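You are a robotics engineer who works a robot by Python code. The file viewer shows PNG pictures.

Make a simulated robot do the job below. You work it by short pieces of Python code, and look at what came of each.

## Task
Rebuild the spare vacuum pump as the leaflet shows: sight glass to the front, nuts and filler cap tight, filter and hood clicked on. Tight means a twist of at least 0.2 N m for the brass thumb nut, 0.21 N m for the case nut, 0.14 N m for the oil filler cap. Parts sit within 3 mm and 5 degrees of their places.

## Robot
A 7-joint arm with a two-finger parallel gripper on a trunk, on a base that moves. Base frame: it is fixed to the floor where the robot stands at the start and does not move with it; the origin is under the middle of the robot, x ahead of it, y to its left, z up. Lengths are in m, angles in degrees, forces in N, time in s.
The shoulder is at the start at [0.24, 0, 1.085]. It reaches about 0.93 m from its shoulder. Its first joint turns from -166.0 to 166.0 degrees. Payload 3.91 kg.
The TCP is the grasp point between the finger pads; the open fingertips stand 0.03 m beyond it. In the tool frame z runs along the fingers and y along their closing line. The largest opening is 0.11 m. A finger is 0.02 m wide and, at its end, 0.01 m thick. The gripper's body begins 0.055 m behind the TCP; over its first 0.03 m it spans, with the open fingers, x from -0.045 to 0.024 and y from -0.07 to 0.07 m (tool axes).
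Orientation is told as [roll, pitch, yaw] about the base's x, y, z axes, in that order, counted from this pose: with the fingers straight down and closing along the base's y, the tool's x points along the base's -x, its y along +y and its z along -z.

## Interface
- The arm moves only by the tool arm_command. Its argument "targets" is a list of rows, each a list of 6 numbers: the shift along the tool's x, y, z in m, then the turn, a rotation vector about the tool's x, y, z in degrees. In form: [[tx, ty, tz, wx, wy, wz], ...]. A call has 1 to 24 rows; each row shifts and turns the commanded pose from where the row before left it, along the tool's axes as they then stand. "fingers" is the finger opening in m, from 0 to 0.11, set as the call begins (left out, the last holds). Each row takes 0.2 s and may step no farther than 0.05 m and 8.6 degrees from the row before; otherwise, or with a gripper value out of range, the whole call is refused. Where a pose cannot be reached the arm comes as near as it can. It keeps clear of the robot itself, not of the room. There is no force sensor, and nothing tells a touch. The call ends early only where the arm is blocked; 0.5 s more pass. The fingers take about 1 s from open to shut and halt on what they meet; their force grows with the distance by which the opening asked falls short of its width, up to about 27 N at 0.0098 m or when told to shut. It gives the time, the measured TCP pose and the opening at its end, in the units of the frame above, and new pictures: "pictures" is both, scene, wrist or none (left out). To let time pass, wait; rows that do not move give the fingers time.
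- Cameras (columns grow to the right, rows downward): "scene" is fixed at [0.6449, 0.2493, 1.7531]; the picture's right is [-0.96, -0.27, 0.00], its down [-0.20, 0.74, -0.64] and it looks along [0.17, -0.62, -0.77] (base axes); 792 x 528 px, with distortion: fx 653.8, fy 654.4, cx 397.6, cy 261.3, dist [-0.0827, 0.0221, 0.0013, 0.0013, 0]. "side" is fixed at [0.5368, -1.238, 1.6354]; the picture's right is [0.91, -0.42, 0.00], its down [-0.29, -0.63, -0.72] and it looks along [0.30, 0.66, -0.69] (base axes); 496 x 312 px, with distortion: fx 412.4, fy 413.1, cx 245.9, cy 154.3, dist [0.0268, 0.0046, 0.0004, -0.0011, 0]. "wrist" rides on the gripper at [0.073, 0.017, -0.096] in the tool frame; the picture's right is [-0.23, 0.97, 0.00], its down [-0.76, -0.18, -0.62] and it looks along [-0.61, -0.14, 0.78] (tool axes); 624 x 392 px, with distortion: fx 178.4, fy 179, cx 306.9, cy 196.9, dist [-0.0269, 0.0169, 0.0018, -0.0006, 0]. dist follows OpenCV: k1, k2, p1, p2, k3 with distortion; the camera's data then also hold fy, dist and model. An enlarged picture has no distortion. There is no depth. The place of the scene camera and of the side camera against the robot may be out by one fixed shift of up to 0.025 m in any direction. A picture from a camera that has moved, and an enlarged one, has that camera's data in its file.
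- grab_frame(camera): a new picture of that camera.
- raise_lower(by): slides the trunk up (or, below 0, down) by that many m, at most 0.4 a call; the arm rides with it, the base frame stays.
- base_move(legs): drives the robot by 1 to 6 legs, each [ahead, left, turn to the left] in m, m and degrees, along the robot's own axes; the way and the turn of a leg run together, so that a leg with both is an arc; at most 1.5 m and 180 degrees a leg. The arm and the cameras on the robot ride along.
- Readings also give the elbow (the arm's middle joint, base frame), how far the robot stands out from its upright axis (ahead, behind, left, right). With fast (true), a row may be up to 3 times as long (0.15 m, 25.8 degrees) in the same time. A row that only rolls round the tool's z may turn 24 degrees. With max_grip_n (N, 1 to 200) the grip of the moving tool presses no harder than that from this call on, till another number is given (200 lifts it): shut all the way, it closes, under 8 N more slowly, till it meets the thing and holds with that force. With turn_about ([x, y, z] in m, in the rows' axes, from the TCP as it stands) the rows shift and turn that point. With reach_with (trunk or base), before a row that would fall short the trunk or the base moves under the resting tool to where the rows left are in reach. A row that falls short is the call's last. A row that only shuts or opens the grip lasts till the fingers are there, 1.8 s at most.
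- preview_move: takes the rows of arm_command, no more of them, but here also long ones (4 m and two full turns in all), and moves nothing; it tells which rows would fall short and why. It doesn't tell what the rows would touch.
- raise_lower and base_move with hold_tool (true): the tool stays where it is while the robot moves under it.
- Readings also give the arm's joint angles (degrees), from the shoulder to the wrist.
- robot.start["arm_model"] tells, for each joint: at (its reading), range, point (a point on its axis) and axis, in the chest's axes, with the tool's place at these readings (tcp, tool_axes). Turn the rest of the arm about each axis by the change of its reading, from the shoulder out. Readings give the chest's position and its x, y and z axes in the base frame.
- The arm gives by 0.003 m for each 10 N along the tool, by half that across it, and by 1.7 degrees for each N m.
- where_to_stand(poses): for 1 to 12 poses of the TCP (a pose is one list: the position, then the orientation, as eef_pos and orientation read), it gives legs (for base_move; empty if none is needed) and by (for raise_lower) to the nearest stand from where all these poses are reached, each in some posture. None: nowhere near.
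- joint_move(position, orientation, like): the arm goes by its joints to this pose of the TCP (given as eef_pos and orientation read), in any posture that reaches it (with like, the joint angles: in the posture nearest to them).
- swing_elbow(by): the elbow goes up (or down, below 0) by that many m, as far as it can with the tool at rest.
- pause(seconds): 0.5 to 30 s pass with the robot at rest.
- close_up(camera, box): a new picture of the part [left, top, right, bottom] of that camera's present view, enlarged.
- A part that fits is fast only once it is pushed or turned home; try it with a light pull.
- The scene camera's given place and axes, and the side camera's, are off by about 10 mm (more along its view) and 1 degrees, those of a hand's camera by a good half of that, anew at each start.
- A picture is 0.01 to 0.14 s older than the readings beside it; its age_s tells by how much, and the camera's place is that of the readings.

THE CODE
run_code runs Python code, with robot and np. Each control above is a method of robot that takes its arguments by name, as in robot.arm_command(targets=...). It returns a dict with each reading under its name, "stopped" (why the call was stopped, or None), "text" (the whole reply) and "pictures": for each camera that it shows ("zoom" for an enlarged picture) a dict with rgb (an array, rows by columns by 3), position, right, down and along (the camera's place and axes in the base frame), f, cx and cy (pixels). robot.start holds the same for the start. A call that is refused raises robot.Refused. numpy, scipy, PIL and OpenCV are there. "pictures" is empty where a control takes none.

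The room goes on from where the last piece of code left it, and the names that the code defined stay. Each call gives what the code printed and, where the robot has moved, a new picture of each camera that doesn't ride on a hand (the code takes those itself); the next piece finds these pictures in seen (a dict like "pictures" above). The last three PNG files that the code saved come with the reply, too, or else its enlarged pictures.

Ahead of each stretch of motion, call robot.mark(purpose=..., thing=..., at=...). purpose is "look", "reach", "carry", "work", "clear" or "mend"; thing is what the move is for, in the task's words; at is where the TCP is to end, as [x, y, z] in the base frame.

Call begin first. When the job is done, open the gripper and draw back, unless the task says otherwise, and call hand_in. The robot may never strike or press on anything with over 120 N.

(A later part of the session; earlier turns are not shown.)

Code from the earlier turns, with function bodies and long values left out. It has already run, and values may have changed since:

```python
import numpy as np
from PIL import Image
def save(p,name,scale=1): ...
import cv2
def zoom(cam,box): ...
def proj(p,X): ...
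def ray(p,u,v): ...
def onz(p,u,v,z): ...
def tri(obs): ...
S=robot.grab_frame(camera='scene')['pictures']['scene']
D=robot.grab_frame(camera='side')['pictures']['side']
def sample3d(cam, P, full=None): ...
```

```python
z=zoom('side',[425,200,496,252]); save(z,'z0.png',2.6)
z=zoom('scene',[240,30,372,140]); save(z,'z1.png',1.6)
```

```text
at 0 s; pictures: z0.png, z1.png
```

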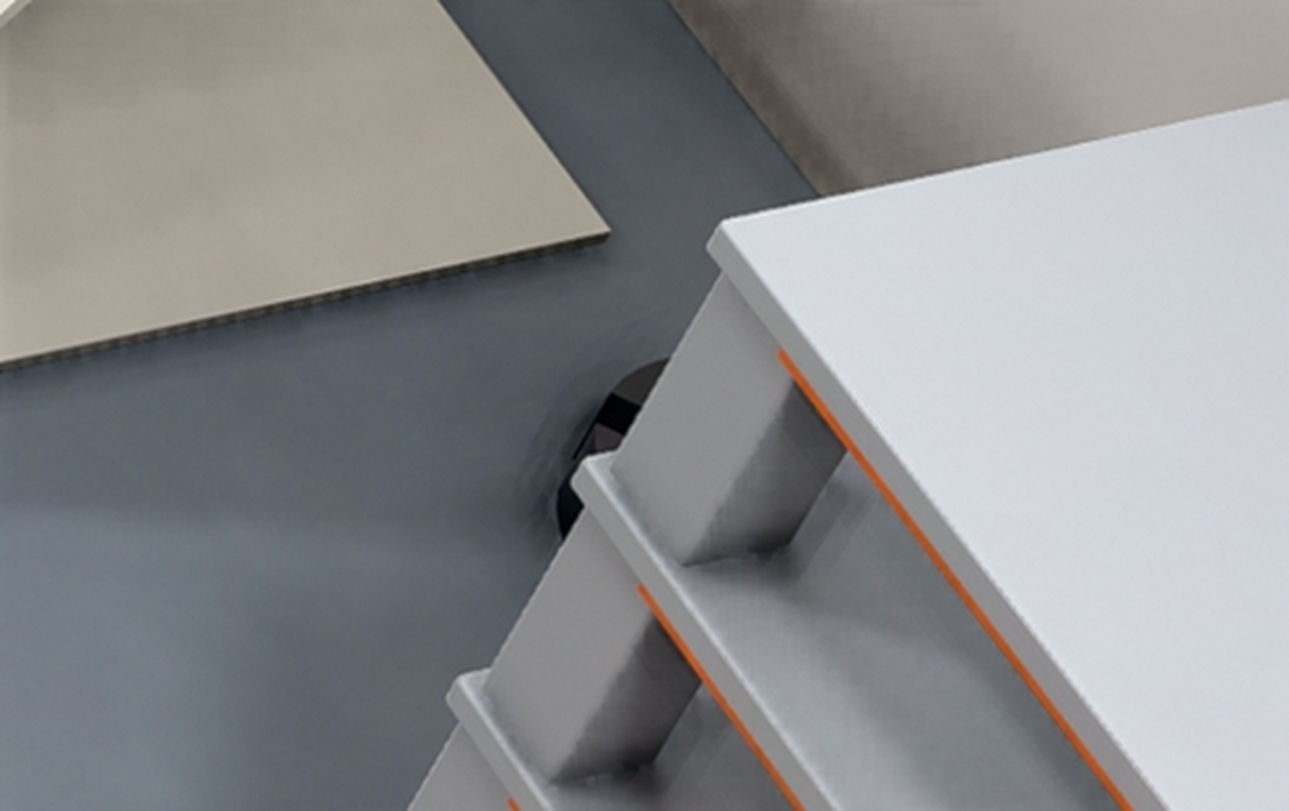

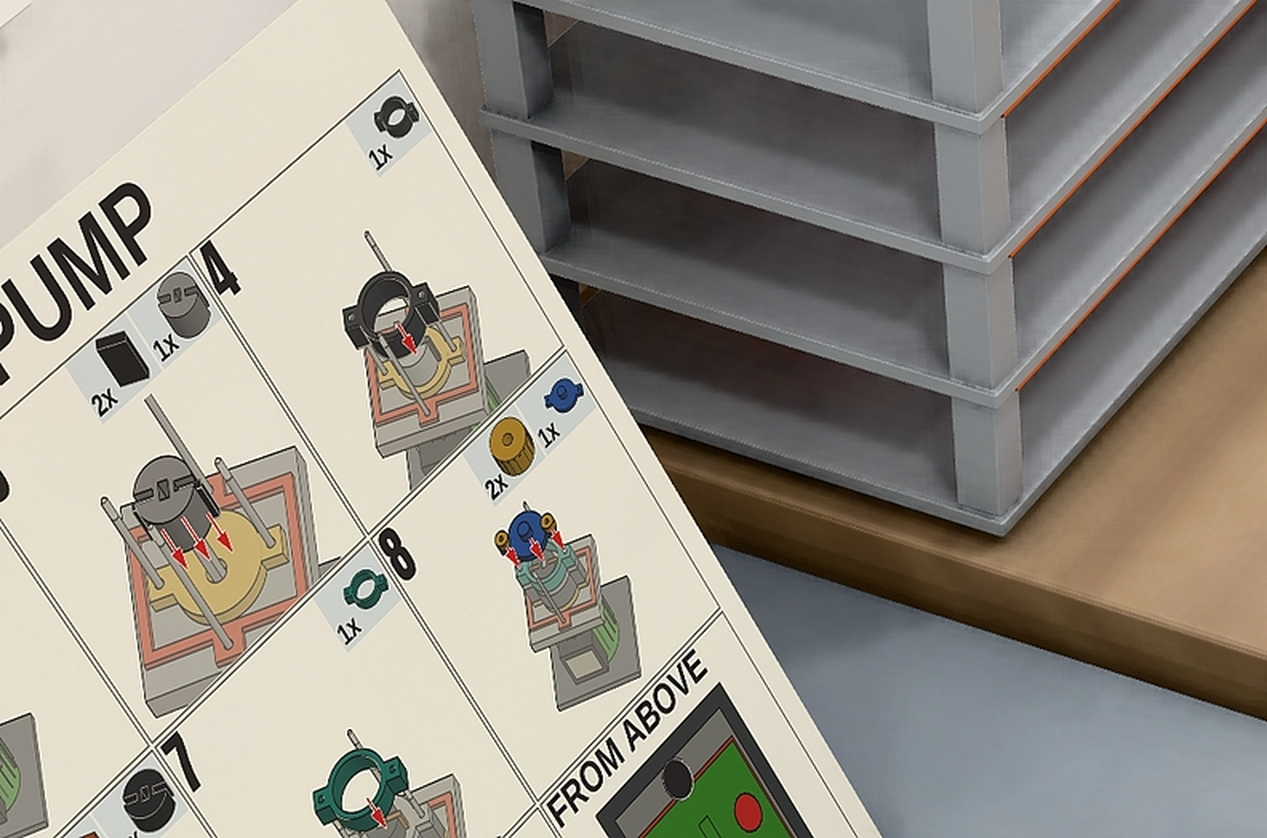

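```python
from scipy.spatial.transform import Rotation as Rot
from scipy.optimize import least_squares
np.set_printoptions(precision=4,suppress=True,linewidth=160)
def nrm(z,u,v,s=1):
    u=(u+.5)/s-.5; v=(v+.5)/s-.5
    return np.array([(u-z['cx'])/z['f'],(v-z['cy'])/z['f']])
A=zoom('scene',[360,190,540,350]);A2=zoom('scene',[85,235,305,405]);A3=zoom('scene',[225,325,475,495]);A4=zoom('scene',[240,140,450,305]);A5=zoom('scene',[430,165,562,275]);B=zoom('side',[160,75,370,275])
M={'tipB':((A,404,34),(520,118)),'tipF':((A,753,157),(329,148)),'tipL':((A,508,258),(416,125)),'tipR':((A,631,64),(441,219)),
'pBR':((A,457,120),(569,323)),'pFR':((A,839,256),(340,363)),'pFL':((A,673,566),(313,216)),
'teal_r':((A,558,27),(669,607)),'bnut1':((A,765,203),(479,583)),'red':((A,1021,103),(390,733)),'cnut1':((A,874,92),(473,681)),'filter':((A,259,222),(652,339)),
'gold_f':((A4,868,179),(863,610)),'gold_b':((A4,772,52),(1014,658)),'gold_c':((A4,831,109),(936,641)),
'case_f':((A4,709,229),(802,360)),'case_b':((A4,432,161),(963,313)),'case_oil':((A4,609,105),(918,369)),'case_fil':((A4,527,237),(855,283)),
'grey_f':((A3,584,217),(484,178)),'grey_b':((A3,414,58),(600,177)),'grey_c':((A3,511,126),(541,179)),'gask_f':((A3,953,499),(274,171)),'cnut2':((A3,1156,180),(276,279)),
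'dark_f':((A2,759,724),(633,40)),'dark_b':((A2,560,596),(742,38)),'blue_f':((A2,367,389),(902,58)),'rotor1':((A2,596,224),(901,107)),
'hood':((A5,430,112),(627,722)),'baseFR':((A,856,442),(341,495))}
obs0={k:(nrm(a[0],a[1],a[2],1.6),nrm(B,b[0],b[1],2.6)) for k,(a,b) in M.items()}
def camR(p):
    R=np.stack([p['right'],p['down'],p['along']],1);U,_,Vt=np.linalg.svd(R);return U@Vt
CAM0={'scene':(S['position'].copy(),camR(S)),'side':(D['position'].copy(),camR(D))}
def pn(c,X):
    d=(np.atleast_2d(X)-c[0])@c[1];return d[:,:2]/d[:,2:]
def dcam(c,d): return (c[0]+d[:3],Rot.from_rotvec(d[3:6]).as_matrix()@c[1])
def trin(cs,ns):
    A=np.zeros((3,3));b=np.zeros(3)
    for c,n in zip(cs,ns):
        d=c[1]@np.r_[n,1];d/=np.linalg.norm(d);Mx=np.eye(3)-np.outer(d,d);A+=Mx;b+=Mx@c[0]
    return np.linalg.solve(A,b)
def res(x):
    c1=dcam(CAM0['scene'],x[:6]);c2=dcam(CAM0['side'],x[6:]);r=[];P={}
    for k,(a,b) in obs0.items():
        X=trin([c1,c2],[a,b]);P[k]=X;r+=list((pn(c1,X)[0]-a)/3e-4)+list((pn(c2,X)[0]-b)/5e-4)
    r+=list(x/np.array([.012]*3+[.012]*3+[.012]*3+[.012]*3))
    r+=[(P['pBR'][2]-P['pFR'][2])/5e-4,(P['pFL'][2]-P['pFR'][2])/5e-4,(P['gold_c'][2]-P['grey_c'][2])/1e-3,(P['cnut1'][2]-P['cnut2'][2])/5e-4,(P['gold_f'][2]-P['gold_b'][2])/5e-4,(P['tipB'][2]-P['tipF'][2])/5e-4]
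    res.P=P;return np.array(r)
s=least_squares(res,np.zeros(12),x_scale=.01);print(s.x,np.abs(s.fun).max(),s.fun.std());res(s.x)
for k,v in res.P.items():print(k,v)
CAM={'scene':dcam(CAM0['scene'],s.x[:6]),'side':dcam(CAM0['side'],s.x[6:])}
P0=dict(res.P)
```

```text
[ 0.0064 -0.002   0.0016 -0.0011  0.0066  0.0032 -0.0064  0.002  -0.0016 -0.0018  0.0057  0.0065] 3.315082383879453 0.6771375704315868
tipB [ 0.8372 -0.4835  1.0201]
tipF [ 0.7236 -0.4624  1.0196]
tipL [ 0.7893 -0.4278  0.9916]
tipR [ 0.7713 -0.5187  0.9913]
pBR [ 0.8362 -0.5556  0.9118]
pFR [ 0.697  -0.5294  0.9118]
pFL [ 0.7242 -0.3898  0.9102]
teal_r [ 0.832  -0.7101  0.8129]
bnut1 [ 0.7356 -0.6434  0.809 ]
red [ 0.6501 -0.721   0.8109]
cnut1 [ 0.7056 -0.7095  0.8125]
filter [ 0.9035 -0.5399  0.8561]
gold_f [ 0.9412 -0.7545  0.8028]
gold_b [ 1.0041 -0.8213  0.803 ]
gold_c [ 0.9686 -0.7922  0.8033]
case_f [ 0.9663 -0.6228  0.8863]
case_b [ 1.0816 -0.6294  0.8865]
case_oil [ 1.0211 -0.668   0.897 ]
case_fil [ 1.0255 -0.5868  0.8991]
grey_f [ 0.8924 -0.2718  0.799 ]
grey_b [ 0.972  -0.3145  0.8039]
grey_c [ 0.9291 -0.2973  0.8037]
gask_f [ 0.7426 -0.2022  0.8053]
cnut2 [ 0.7047 -0.3322  0.8131]
dark_f [ 1.0661 -0.1807  0.8219]
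dark_b [ 1.1557 -0.2097  0.8166]
blue_f [ 1.2739 -0.2767  0.8035]
rotor1 [ 1.2181 -0.357   0.8234]
hood [ 0.7738 -0.7728  0.8156]
baseFR [ 0.6819 -0.54    0.8067]
at 0 s; pictures: 033_zoom.png, 034_zoom.png, 035_zoom.png
```

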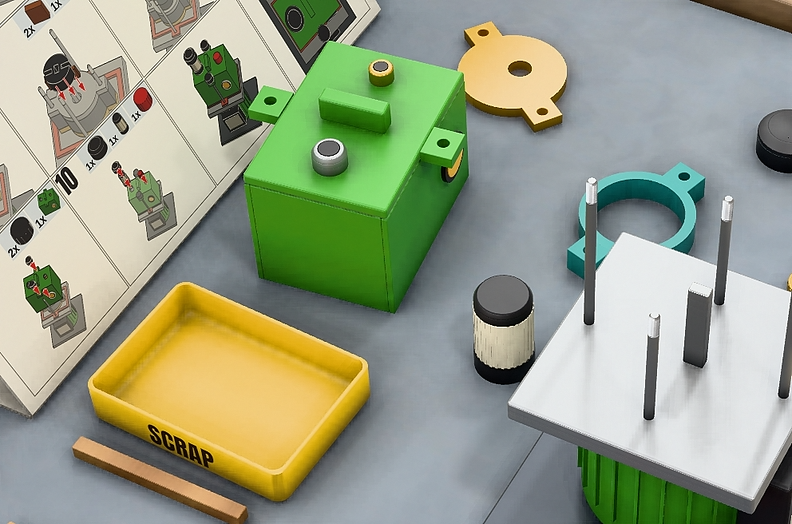

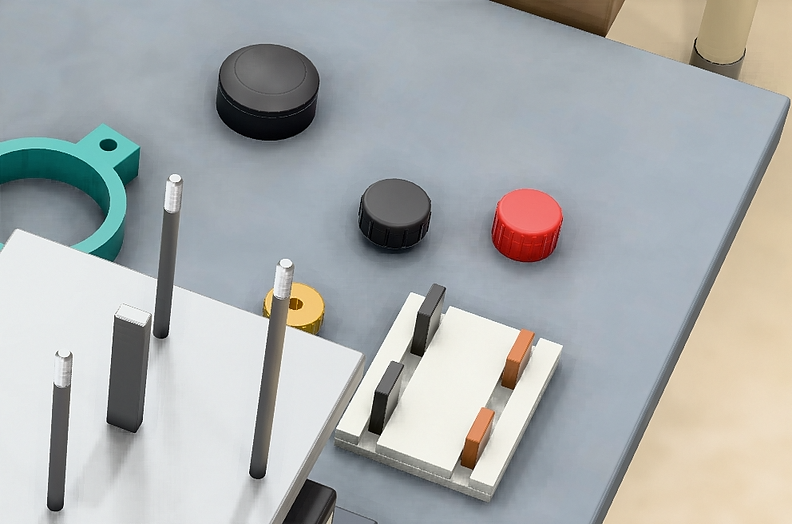

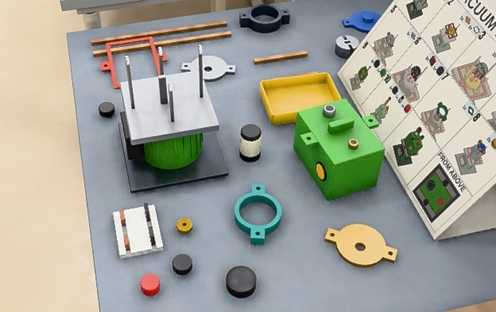

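```python
def withcam(p,c):
    q=dict(p);q['position']=c[0];q['right'],q['down'],q['along']=c[1].T;return q
Sc=withcam(S,CAM['scene']);Dc=withcam(D,CAM['side'])
def ortho(p,z,x0,x1,y0,y1,res=0.0015):
    xs=np.arange(x1,x0,-res);ys=np.arange(y1,y0,-res)
    Y,X=np.meshgrid(ys,xs);P=np.stack([X,Y,np.full_like(X,z)],-1)
    q=proj(p,P.reshape(-1,3)).reshape(*X.shape,2).astype(np.float32)
    im=cv2.remap(p['rgb'],q[...,0],q[...,1],cv2.INTER_CUBIC)
    for x in np.arange(np.ceil(x0*10)/10,x1,.1):
        v=int((x1-x)/res);cv2.line(im,(0,v),(im.shape[1],v),(255,255,0),1);cv2.putText(im,f'{x:.1f}',(2,v-2),0,.45,(255,0,0),1)
    for y in np.arange(np.ceil(y0*10)/10,y1,.1):
        u=int((y1-y)/res);cv2.line(im,(u,0),(u,im.shape[0]),(255,255,0),1);cv2.putText(im,f'{y:.1f}',(u+2,12),0,.45,(255,0,0),1)
    return im
Image.fromarray(np.hstack([ortho(Sc,.795,.45,1.5,-1.1,.05),ortho(Dc,.795,.45,1.5,-1.1,.05)])).save('z0.png')
print(robot.where_to_stand(poses=[[0.78,-0.473,1.1,0,0,-11],[0.78,-0.473,.93,0,0,-11],[0.97,-0.79,.82,0,0,-45],[0.8,-0.2,.82,0,0,-11],[0.65,-0.72,.82,0,0,-11]])['text'])
print(robot.where_to_stand(poses=[[0.78,-0.473,1.1,0,0,-11],[1.32,-0.29,.82,0,0,-11]])['text'])
print(robot.where_to_stand(poses=[[1.24,-0.95,.82,0,0,-11]])['text'])
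```

```text
legs: [[0.225, -0.525, 0.0]]
by: 0.0
legs: None
by: None
legs: [[0.375, -1.2, 0.0]]
by: 0.0
at 0 s; pictures: scene, side, z0.png
```

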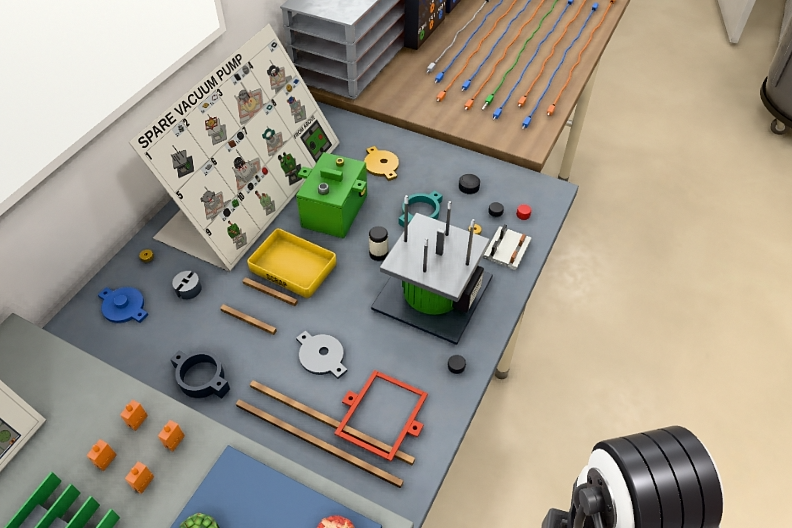

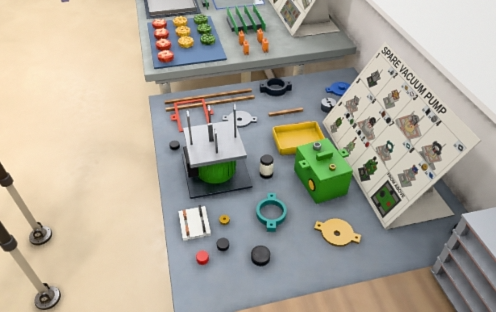

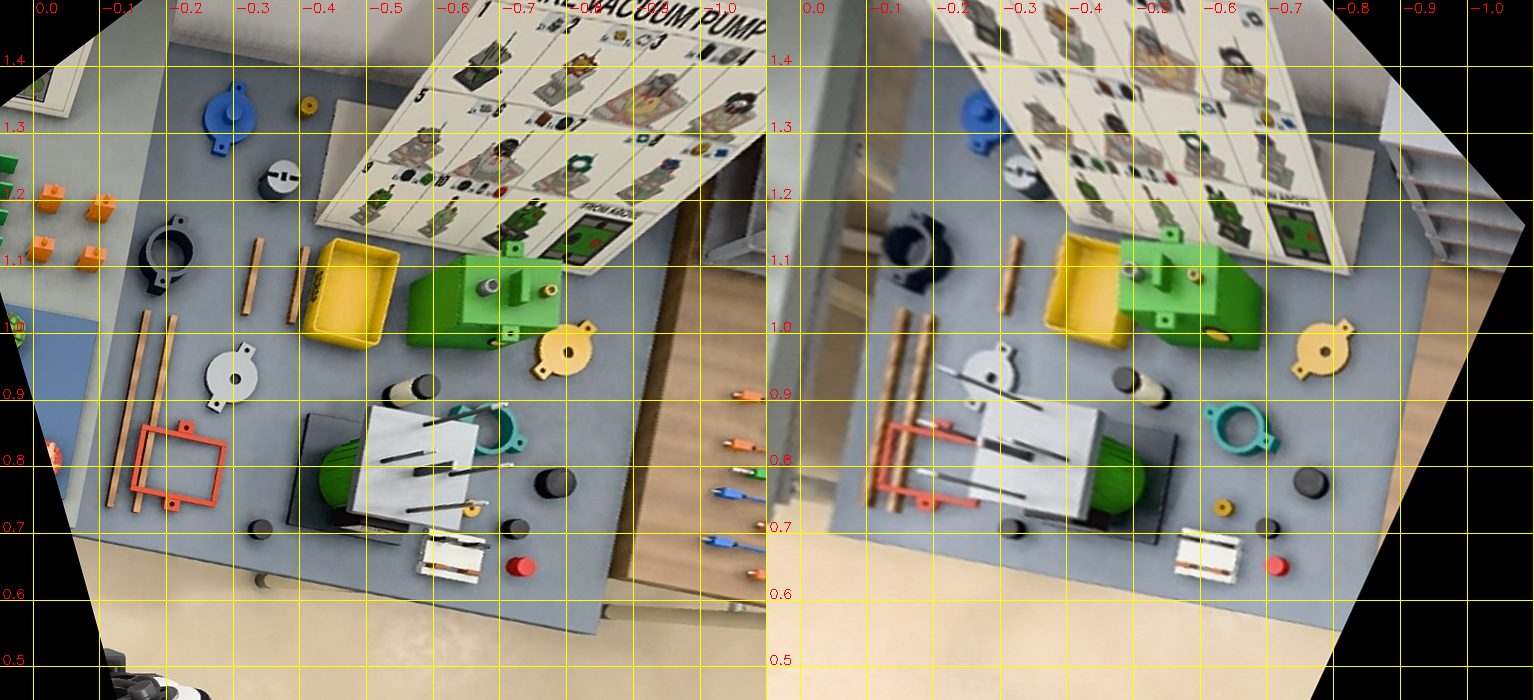

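```python
TA=np.radians(-10.8);ea=np.array([np.cos(TA),np.sin(TA),0]);el=np.array([-np.sin(TA),np.cos(TA),0])
def al(X): X=np.asarray(X,float);return np.array([X[0]*ea[0]+X[1]*ea[1],X[0]*el[0]+X[1]*el[1]]+list(X[2:]))
def fromal(a,l,z=0): return a*ea+l*el+np.array([0,0,z])
for uv in [(40,236),(47,298)]:
    X=onz(Dc,*uv,0.0);print('side foot',X,al(X))
for uv in [(502,374),(561,205),(780,128)]:
    X=onz(Sc,*uv,0.0);print('scene foot',X,al(X))
Wp=robot.grab_frame(camera='wrist')['pictures']['wrist']
for uv in [(58,139),(181,122),(290,116),(303,116),(431,113)]:
    X=onz(Wp,*uv,0.0);print('wrist foot',X,al(X))
X=onz(Dc,461,226,.80);print('rotor2 edge',X,al(X))
save(zoom('side',[0,130,200,312]),'z0.png',2)
save(zoom('wrist',[0,80,320,300]),'z1.png',2)
save(zoom('scene',[480,380,792,528]),'z2.png',1)
```

```text
side foot [0.1136 0.2076 0.    ] [0.0726 0.2252 0.    ]
side foot [ 0.1143 -0.1312  0.    ] [ 0.1369 -0.1075  0.    ]
scene foot [ 0.6079 -0.8287  0.    ] [ 0.7524 -0.7001  0.    ]
scene foot [ 0.5163 -1.617   0.    ] [ 0.8101 -1.4916  0.    ]
scene foot [-0.374  -2.3816  0.    ] [ 0.0789 -2.4095  0.    ]
wrist foot [ 0.5315 -1.7399  0.    ] [ 0.8481 -1.6095  0.    ]
wrist foot [ 0.6153 -0.8414 -0.    ] [ 0.762  -0.7112 -0.    ]
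wrist foot [ 0.7502 -0.1144  0.    ] [0.7584 0.0282 0.    ]
wrist foot [ 0.7699 -0.0309  0.    ] [0.762 0.114 0.   ]
wrist foot [0.9398 0.7935 0.    ] [0.7744 0.9556 0.    ]
rotor2 edge [ 1.2577 -0.8977  0.8   ] [ 1.4036 -0.6461  0.8   ]
at 0 s; pictures: z0.png, z1.png, z2.png
```

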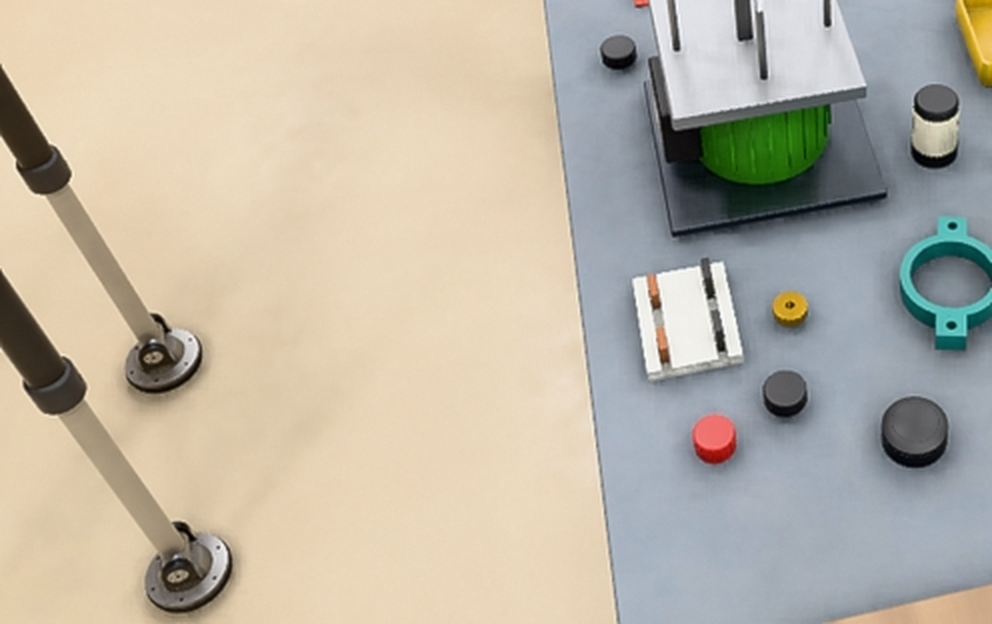

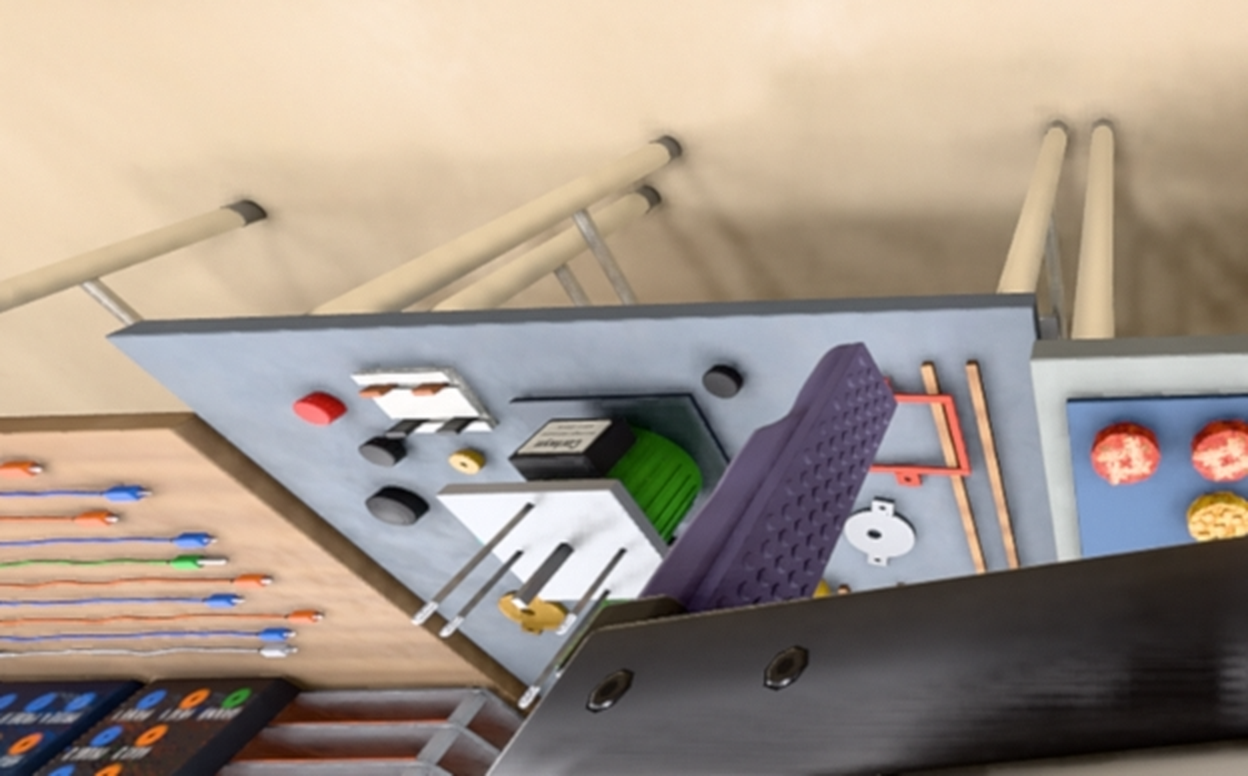

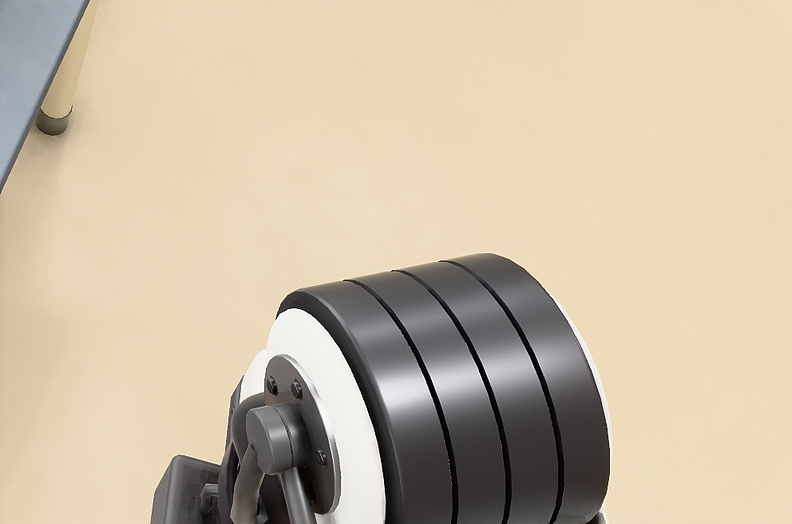

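```python
open('lib.py','w').write('''
import numpy as np
from scipy.spatial.transform import Rotation as Rot, Slerp
R0=np.diag([-1.,1,-1])
def rpy2R(o): return Rot.from_euler('xyz',o,degrees=True).as_matrix()@R0
def R2rpy(R): return Rot.from_matrix(R@R0.T).as_euler('xyz',degrees=True)
def Rz(d): return Rot.from_euler('z',d,degrees=True).as_matrix()
''')
exec(open('lib.py').read())
AM=robot.start['arm_model']
def fk(q):
    T=np.eye(4);pts=[]
    for i in range(7):
        ax=np.array(AM['axis'][i],float);ax/=np.linalg.norm(ax);p=np.array(AM['point'][i],float)
        pts.append(T[:3,:3]@p+T[:3,3])
        R=Rot.from_rotvec(ax*np.radians(q[i]-AM['at'][i])).as_matrix();Ti=np.eye(4);Ti[:3,:3]=R;Ti[:3,3]=p-R@p;T=T@Ti
    return T[:3,:3]@np.array(AM['tcp'])+T[:3,3],T[:3,:3]@np.array(AM['tool_axes']).T,np.array(pts)
QL=np.array(AM['range'])
def ik(p,R,q0,w=1e-3):
    def f(q):
        a,b,_=fk(q);return np.r_[(a-p)*10,Rot.from_matrix(b@R.T).as_rotvec(),w*np.radians(q-q0)]
    s=least_squares(f,np.clip(q0,QL[:,0]+.1,QL[:,1]-.1),bounds=(QL[:,0],QL[:,1]),max_nfev=60);return s.x,np.linalg.norm(s.fun[:6])
q0=np.array(AM['at'])
for d in [.2,.25,.3,.35,.4,.5,.6,.68,.71]:
    out=[]
    for z in [.825,.95,1.08,1.17]:
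        q,e=ik(np.array([.1+d,0,z-1.16]),R0,q0);out.append(f'{e:.3f} {np.round(q).astype(int)}')
    print(d,' | '.join(out))
for P in [[1.335,-.41,.83,0,0,-11],[1.32,-.295,.84,0,0,-11],[1.218,-.357,.84,0,0,-11],[1.25,-.92,.83,0,0,-11]]:
    print(robot.where_to_stand(poses=[P])['text'])
Image.new('RGB',(8,8)).save('n.png')
```

```text
0.2 0.162 [-93  51 116 147 124 115 122] | 0.319 [-73  68  86 147  83 115 102] | 0.185 [-86 119  67 147  47  82 118] | 0.000 [-77 103  44 143  44 104 102]
0.25 0.000 [-77  78 115 145 118  86 108] | 0.097 [-72  66  84 147  94 115 106] | 0.000 [-73  94  64 146  65 101 104] | 0.000 [-73 103  51 137  52 105 106]
0.3 0.000 [-72  77 110 137 114  86 112] | 0.000 [-71  84  89 142  93  95 109] | 0.000 [-67  90  66 138  72 106 107] | 0.000 [-68 103  56 130  58 106 110]
0.35 0.000 [-67  77 107 129 111  86 116] | 0.000 [-67  84  88 133  93  96 114] | 0.000 [-64  93  70 129  74 103 113] | 0.000 [-63 102  61 122  63 107 114]
0.4 0.000 [-63  72 101 120 111  90 122] | 0.000 [-62  82  87 124  95  97 118] | 0.000 [-60  95  73 120  77 102 118] | 0.000 [-59 102  64 113  67 108 119]
0.5 0.000 [-52  75  97 100 106  86 130] | 0.000 [-52  85  87 104  94  95 128] | 0.000 [-50  96  77 100  82 102 128] | 0.000 [-48 103  70  94  75 108 130]
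0.6 0.000 [-38  71  86  75 109  89 144] | 0.000 [-39  85  85  79  96  94 141] | 0.000 [-38  97  79  75  86 102 141] | 0.000 [-35 104  76  68  81 108 144]
0.68 0.000 [-22  73  77  45 111  87 159] | 0.000 [-25  86  83  51  97  93 155] | 0.000 [-23  98  82  45  90 101 157] | 0.000 [-16 106  83  31  88 108 164]
0.71 0.000 [ -9  78  80  19 104  82 171] | 0.000 [-16  87  81  33  99  92 164] | 0.000 [-11  99  86  21  91 100 169] | 0.085 [ -8 107  86  15  90 103 172]
legs: [[0.45, -0.375, 0.0]]
by: 0.0
legs: [[0.45, -0.375, 0.0]]
by: 0.0
legs: [[0.45, -0.375, 0.0]]
by: 0.0
legs: None
by: None
at 0 s; pictures: scene, side, n.png
```

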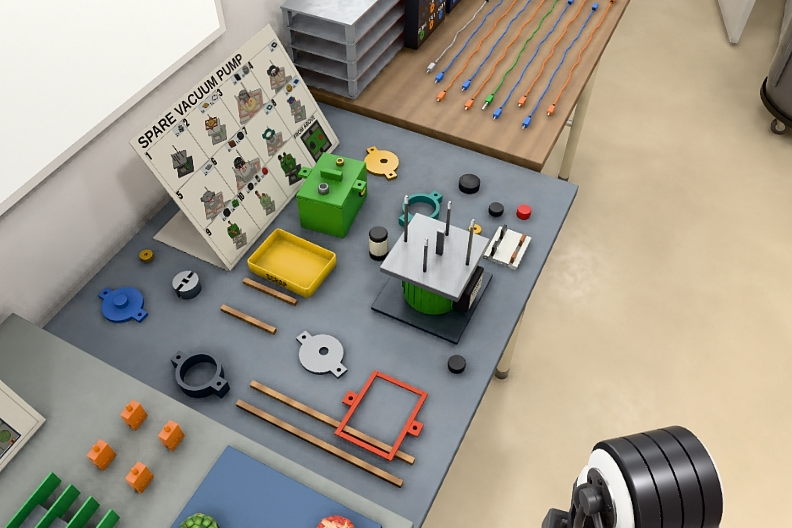

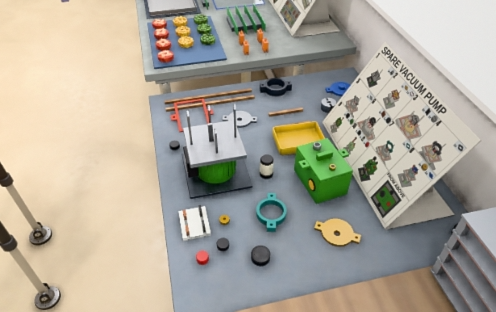

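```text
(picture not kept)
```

```python
import pickle
FULL={'scene':S,'side':D,'wrist':Wp}
def zoomat(cam,X,mag=6,c=None):
    F=FULL[cam];c=c or CAM[cam];h,w=F['rgb'].shape[:2]
    u,v=proj(withcam(F,c),X)[0];tw,th=w/mag,h/mag
    x=min(max(u-tw/2,0),w-tw);y=min(max(v-th/2,0),h-th)
    z=zoom(cam,[x,y,x+tw,y+th]);z['cam']=cam;return z
ZT=.795
LOC={'pump':[.78,-.473,.96],'pumpbase':[.78,-.473,.87],'gasket':[.80,-.215,.805],'gold':[.972,-.788,.80],'grey':[.932,-.293,.80],'dark':[1.111,-.195,.81],'teal':[.855,-.67,.805],'blue':[1.32,-.295,.80],'rotor1':[1.218,-.357,.81],'bnut1':[.7356,-.6434,.80],'bnut2':[1.335,-.41,.80],'cnut1':[.7056,-.7095,.805],'cnut2':[.7047,-.3322,.805],'red':[.65,-.721,.805],'hood':[.774,-.773,.805],'filter':[.9035,-.54,.83],'case':[1.024,-.626,.86],'rack':[.665,-.625,.81],'rotor2':[1.26,-.91,.805]}
Z0={}
for k,X in LOC.items():
    m={'pump':4.6,'pumpbase':3.5,'gasket':4.6,'case':5}.get(k,6)
    Z0[k]={c:zoomat(c,X,m if c=='scene' else min(6,m*.85 if m<6 else 6)) for c in ['scene','side']}
W0=[zoom('wrist',b) for b in ([60,170,164,235],[100,190,204,255],[100,220,204,285],[190,170,294,235],[190,200,294,265])]
pickle.dump((Z0,W0),open('z0.pkl','wb'))
def tile(ims,n,h=None):
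    ims=[i['rgb'] if isinstance(i,dict) else i for i in ims]
    h=h or max(i.shape[0] for i in ims)
    ims=[cv2.resize(i,(int(round(i.shape[1]*h/i.shape[0])),h),interpolation=cv2.INTER_CUBIC) for i in ims]
    rows=[np.hstack(ims[i:i+n]) for i in range(0,len(ims),n)];W=max(r.shape[1] for r in rows)
    return np.vstack([np.pad(r,((0,0),(0,W-r.shape[1]),(0,0))) for r in rows])
def out(im,name='z0.png'): Image.fromarray(im).save(name)
out(tile([Z0['pump']['scene'],Z0['pump']['side'],Z0['gasket']['scene'],Z0['gasket']['side']],2))
```

```text
at 0 s; pictures: z0.png
```

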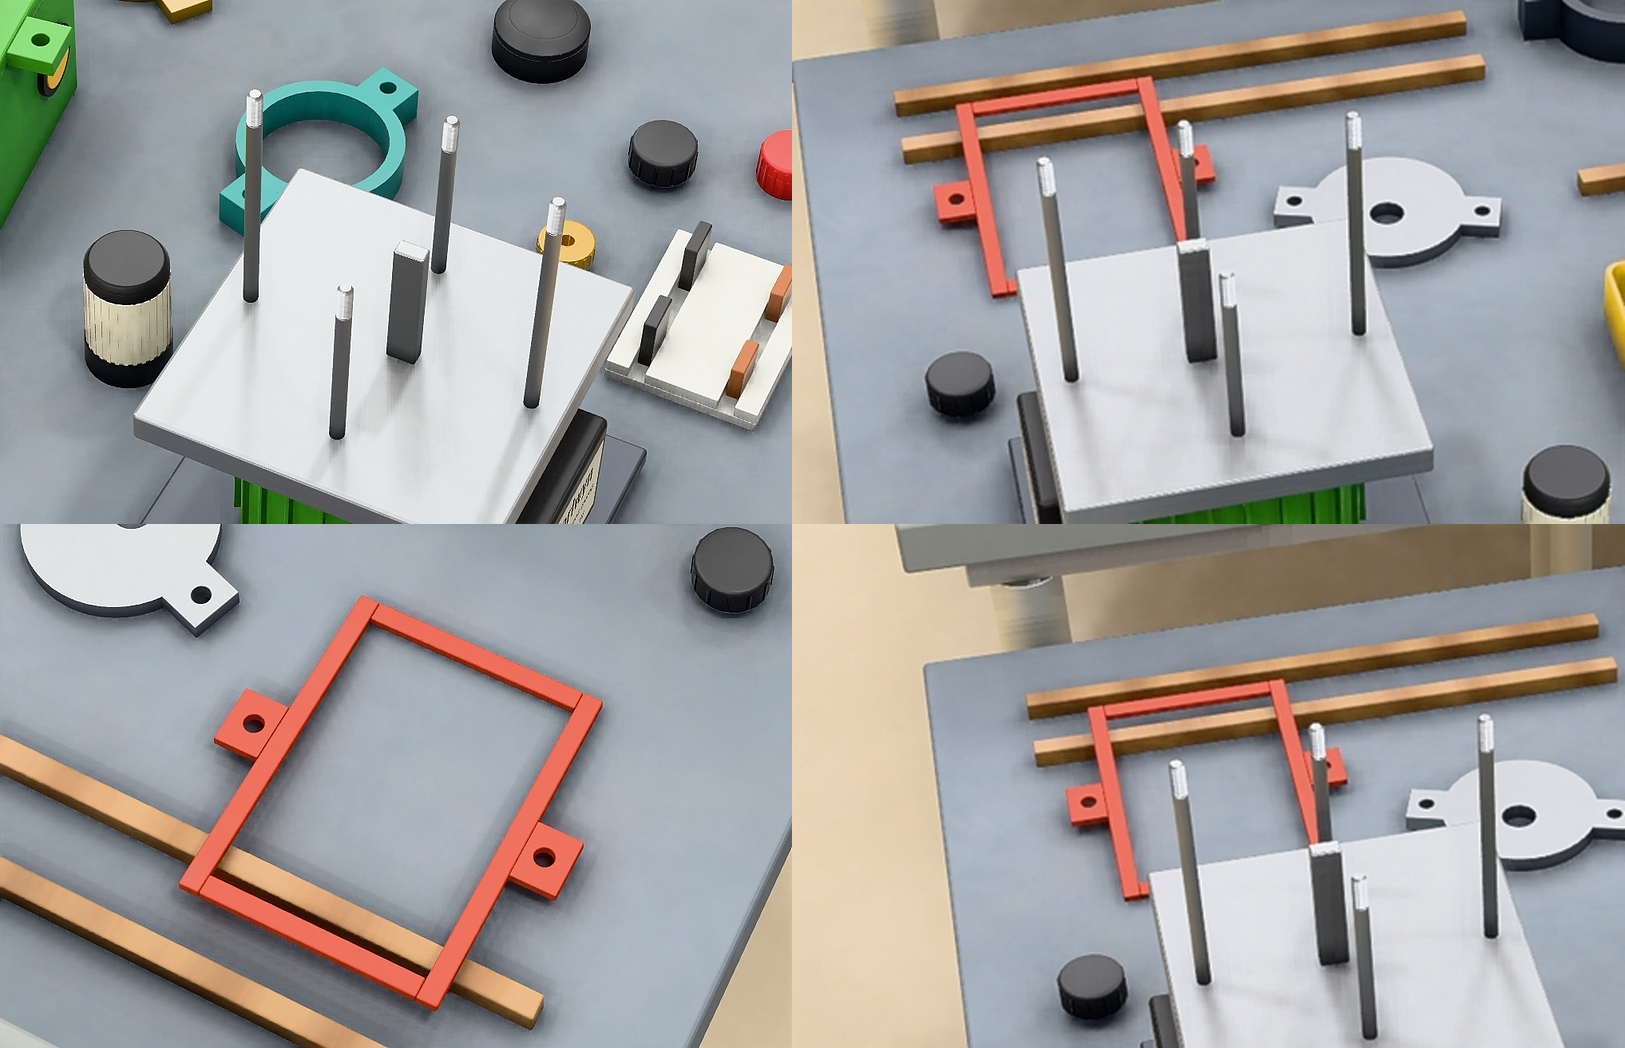

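```python
st=robot.start
def legto(a,l,head,cur):
    x,y,h=cur['robot x, y, heading'];T=fromal(a,l);d=Rz(-h)@np.array([T[0]-x,T[1]-y,0]);th=np.radians(head-h)
    if abs(th)>1e-4:
        V=np.array([[np.sin(th),np.cos(th)-1],[1-np.cos(th),np.sin(th)]])/th;d=np.linalg.solve(V,d[:2])
    return [float(d[0]),float(d[1]),float(head-h)]
leg=legto(.265,-.29,-10.8,st);print(leg)
robot.mark(purpose='reach',thing='red gasket',at=[float(v) for v in fromal(.81,-.24,1.15)])
st=robot.base_move(legs=[leg]);print(st['text'])
print(al(st['eef_pos']))
save(robot.grab_frame(camera='wrist')['pictures']['wrist'],'z0.png',1.5)
```

```text
[0.24258649499444843, -0.31166606421618837, -10.8]
time_s: 3.1
eef_pos: [0.7523, -0.3844, 1.1517]
orientation: [0.0, 0.0, -10.6]
finger_gap: 0.1099
joint angles: [-72.5, 103.6, 49.8, 122.5, 54.2, 113.8, 117.2]
elbow: [0.6306, -0.0855, 1.1893]
trunk travel left (down, up): [-0.6, 0.082]
robot x, y, heading: [0.2115, -0.3331, -10.6]
stands out: [0.59, 0.34, 0.387, 0.34]
chest position: [0.3492, -0.3566, 1.0856]
chest axes: [[0.9829, -0.184, 0.0004], [0.184, 0.9829, -0.0001], [-0.0004, 0.0002, 1.0]]
[ 0.811  -0.2366  1.1517]
at 3 s; pictures: scene, side, z0.png
```

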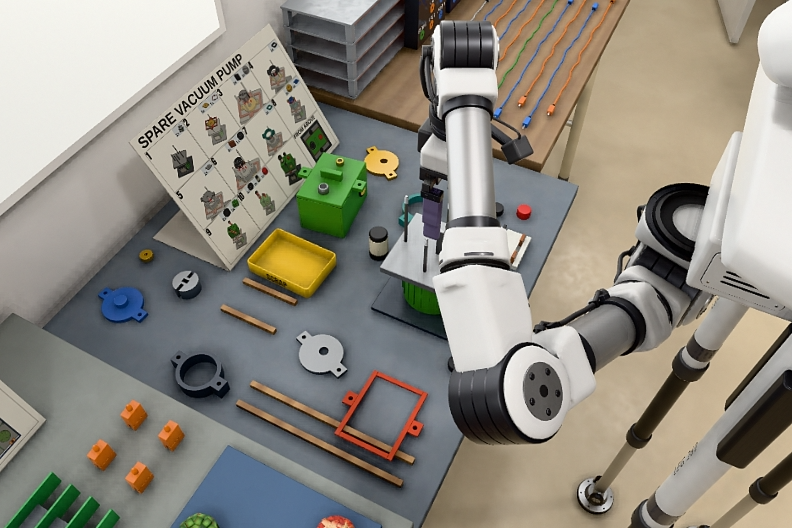

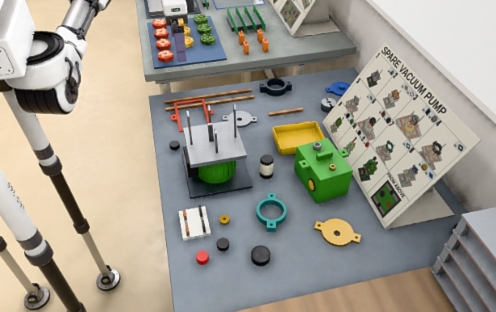

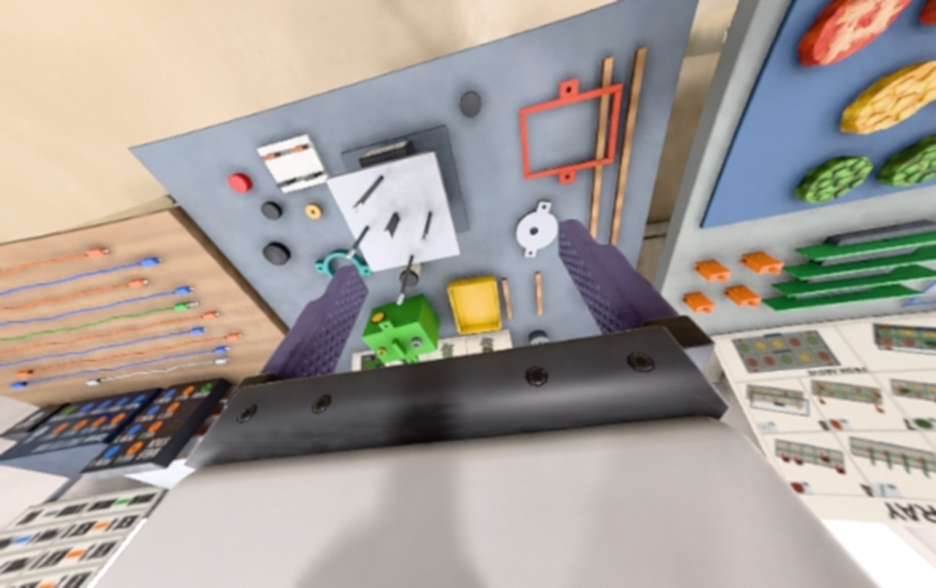

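```python
open('lib2.py','w').write('''
from scipy.ndimage import map_coordinates, gaussian_filter
EZ=np.array([0,0,1.])
def circ(c,r,a0=0,a1=360,n=None):
    n=n or max(6,int(abs(a1-a0)/15));t=np.radians(np.linspace(a0,a1,n,endpoint=False)+(a1-a0)/n/2)
    return np.c_[c[0]+r*np.cos(t),c[1]+r*np.sin(t),np.full(n,float(c[2]))],np.c_[-np.sin(t),np.cos(t),np.zeros(n)]
def seg(p,q,n=8,trim=.08):
    p=np.array(p,float);q=np.array(q,float);t=np.linspace(trim,1-trim,n)[:,None]
    return p+t*(q-p),np.tile((q-p)/np.linalg.norm(q-p),(n,1))
def poly(ps,z,n=8,closed=True):
    ps=[np.r_[p,z] for p in ps];return [seg(ps[i],ps[(i+1)%len(ps)],n) for i in range(len(ps)-(0 if closed else 1))]
def sil(c,r,z0,z1,eye,n=8):
    d=np.array([c[0]-eye[0],c[1]-eye[1]]);L=np.linalg.norm(d);d/=L;s=min(r/L,.99);o=[]
    for sg in(1,-1):
        m=r*(sg*np.sqrt(1-s*s)*np.array([-d[1],d[0]])-s*d);o.append(seg([c[0]+m[0],c[1]+m[1],z0],[c[0]+m[0],c[1]+m[1],z1],n,.02))
    return o
def facing(c,eye): return np.degrees(np.arctan2(eye[1]-c[1],eye[0]-c[0]))
def pose(p,n):
    return np.array([p[n+'.x'],p[n+'.y'],p[n+'.z']]),Rot.from_euler('xyz',[p.get(n+'.rx',0),p.get(n+'.ry',0),p.get(n+'.yaw',0)],degrees=True).as_matrix()
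def place(fn,p,T,c):
    t,R=T;eye=R.T@(c[0]-t);cs=fn(p,eye)
    return np.vstack([a for a,b in cs])@R.T+t,np.vstack([b for a,b in cs])@R.T
def topx(z,c,X):
    n=pn(c,X);return n*z['f']+np.array([z['cx'],z['cy']])
def match(z,c,X,T,rng,thr=4,sig=1.0):
    key=('g',sig)
    if key not in z: z[key]=gaussian_filter(z['rgb'].astype(np.float32),(sig,sig,0))
    g=z[key];h,w=g.shape[:2];u=topx(z,c,X);t=topx(z,c,X+T*1e-4)-u;t/=np.linalg.norm(t,axis=1,keepdims=True)+1e-12;nn=np.c_[-t[:,1],t[:,0]]
    s=np.arange(-rng-1,rng+1.01,.5);prof=0
    for k in(-1.5,0,1.5):
        q=u[:,None]+s[None,:,None]*nn[:,None]+k*t[:,None]
        prof=prof+np.stack([map_coordinates(g[...,ch],[q[...,1],q[...,0]],order=1,mode='nearest') for ch in range(3)],-1)/3
    G=np.linalg.norm(prof[:,2:]-prof[:,:-2],axis=-1)/np.sqrt(3);s=s[1:-1]
    pk=np.zeros_like(G);pk[:,1:-1]=G[:,1:-1]*((G[:,1:-1]>=G[:,2:])&(G[:,1:-1]>G[:,:-2]))
    i=np.clip((pk*np.exp(-.5*(s/(rng*.8))**2)).argmax(1),1,len(s)-2);r=np.arange(len(i))
    a,b,cc=G[r,i-1],G[r,i],G[r,i+1];off=s[i]+.25*(a-cc)/np.minimum(a-2*b+cc,-1e-6)
    ok=(pk[r,i]>thr)&(u[:,0]>rng+2)&(u[:,0]<w-rng-3)&(u[:,1]>rng+2)&(u[:,1]<h-rng-3)&(((X-c[0])@c[1])[:,2]>0)
    if 'mask' in z:
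        ok&=z['mask'][np.clip(u[:,1],0,h-1).astype(int),np.clip(u[:,0],0,w-1).astype(int)]
    return u+off[:,None]*nn,nn,ok
class Track(dict):
    def __init__(s,d): dict.__init__(s,d);s.used=set()
    def __getitem__(s,k): s.used.add(k);return dict.__getitem__(s,k)
    def get(s,k,d=None): s.used.add(k);return dict.get(s,k,d)
def getcam(z,p):
    cam=z['cam'];d=np.array([p[cam+'.%d'%i] for i in range(6)])
    if cam!='wrist': return dcam(CAM0[cam],d)
    t,R=toolpose(z,p)
    return t+R@(WM[0]+d[:3]),R@Rot.from_rotvec(d[3:]).as_matrix()@WM[1]
def toolpose(z,p):
    t,R=z['tool'];k=z['stop'];e=np.array([p.get('s%d.%d'%(k,i),0.) for i in range(6)])
    return t+e[:3],Rot.from_rotvec(e[3:]).as_matrix()@R
def itempts(it,p):
    z,fn,n=it[:3];c=getcam(z,p);T=pose(p,n)
    if n.startswith('h_'):
        t,R=toolpose(z,p);R=R@R0.T;T=(t+R@T[0],R@T[1])
    return (c,)+place(fn,p,T,c)
def stepof(k):
    return 1e-3 if k.split('.')[-1] in('yaw','rx','ry') else 1e-6
def solve(items,p,free,pri={},rngs=(10,6,4,3),pts=[],verbose=True,sigpx=1.0,its=4,thr=4):
    # items: (zoom, model, pose name[, weight]); pts: (zoom, fn(p)->X, u, v, sigma px)
    p=dict(p);free=list(free)
    for k in free: p.setdefault(k,0.)
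    for rng in rngs:
        fs=[]
        for it in items:
            c,X,T=itempts(it,p);tg,nn,ok=match(it[0],c,X,T,rng,thr);w=it[3] if len(it)>3 else 1
            def f(p,it=it,tg=tg,nn=nn,ok=ok):
                c,X,T=itempts(it,p);return (((topx(it[0],c,X)-tg)*nn).sum(1))[ok]
            fs.append((f,w/sigpx/1.5,max(.7,rng/4)))
        for z,fn,u,v,sg in pts:
            fs.append((lambda p,z=z,fn=fn,u=u,v=v:topx(z,getcam(z,p),fn(p))[0]-[u,v],1/sg,1e3))
        for _ in range(its):
            H=np.zeros((len(free),)*2);b=np.zeros(len(free));stats=[]
            for f,w,cs in fs:
                tp=Track(p);r=f(tp);stats.append(r)
                if len(r)==0: continue
                idx=[i for i,k in enumerate(free) if k in tp.used];J=np.zeros((len(r),len(idx)))
                for j,i in enumerate(idx):
                    k=free[i];h=stepof(k);p[k]+=h;J[:,j]=(f(p)-r)/h;p[k]-=h
                W=w*w/(1+(r/cs)**2)**(2 if rng<=4 else 1);H[np.ix_(idx,idx)]+=J.T@(J*W[:,None]);b[idx]+=J.T@(W*r)
            for i,k in enumerate(free):
                m,s=pri.get(k,(p[k],stepof(k)*2e4));H[i,i]+=1/s**2;b[i]+=(p[k]-m)/s**2
            d=-np.linalg.solve(H,b)
            for i,k in enumerate(free): p[k]+=d[i]
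    solve.sd=dict(zip(free,np.sqrt(np.diag(np.linalg.inv(H)))));solve.stats=stats
    if verbose: print('fit',' '.join('%d:%.2f'%(len(r),np.median(np.abs(r)) if len(r) else 0) for r in stats[:len(items)]),'| pts',[np.round(r,1).tolist() for r in stats[len(items):]] if pts else '')
    return p
def overlay(items,p,crop=None,sc=1.0):
    zs=[]
    for it in items:
        if not any(it[0] is z for z in zs): zs.append(it[0])
    o=[]
    for z in zs:
        im=cv2.resize(z['rgb'],None,fx=sc,fy=sc,interpolation=cv2.INTER_CUBIC);us=[]
        for it in items:
            if it[0] is z:
                c,X,T=itempts(it,p);u=(topx(z,c,X)+.5)*sc-.5;us.append(u)
                for q in u:
                    if abs(q).max()<1e4: cv2.circle(im,(int(q[0]*16),int(q[1]*16)),20,(255,0,255),-1,cv2.LINE_AA,4)
        if crop:
            u=np.vstack(us);a=np.clip(u.min(0)-crop,0,None).astype(int);b=(u.max(0)+crop).astype(int);im2=im[a[1]:b[1],a[0]:b[0]]
            if im2.size: im=im2
        o.append(im)
    return o
def show(p,pre):
    print(pre,' '.join('%s=%.4f'%(k[len(pre)+1:],v) if stepof(k)<1e-4 else '%s=%.2f'%(k[len(pre)+1:],v) for k,v in p.items() if k.startswith(pre+'.')))
''')
exec(open('lib2.py').read())
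# wrist mount from the start picture
t0=np.array(robot.start['eef_pos']);Rt0=rpy2R(robot.start['orientation'])
W1=robot.grab_frame(camera='wrist')['pictures']['wrist']
for W,s_ in((Wp,robot.start),(W1,st)):
    t=np.array(s_['eef_pos']);R=rpy2R(s_['orientation']);print(R.T@(W['position']-t));print((R.T@camR(W)).T)
print(type(st['eef_pos']),st['orientation'])
out(tile([zoom('side',[140,0,240,63]),zoom('scene',[370,140,502,250])],2,600))
```

```text
[ 0.0727  0.0166 -0.0962]
[[-0.2265  0.974  -0.0004]
 [-0.7606 -0.1772 -0.6245]
 [-0.6084 -0.1411  0.781 ]]
[ 0.0735  0.0173 -0.0966]
[[-0.2264  0.974   0.0009]
 [-0.7608 -0.1763 -0.6246]
 [-0.6082 -0.1421  0.781 ]]
<class 'list'> [0.0, 0.0, -10.6]
at 3 s; pictures: z0.png
```

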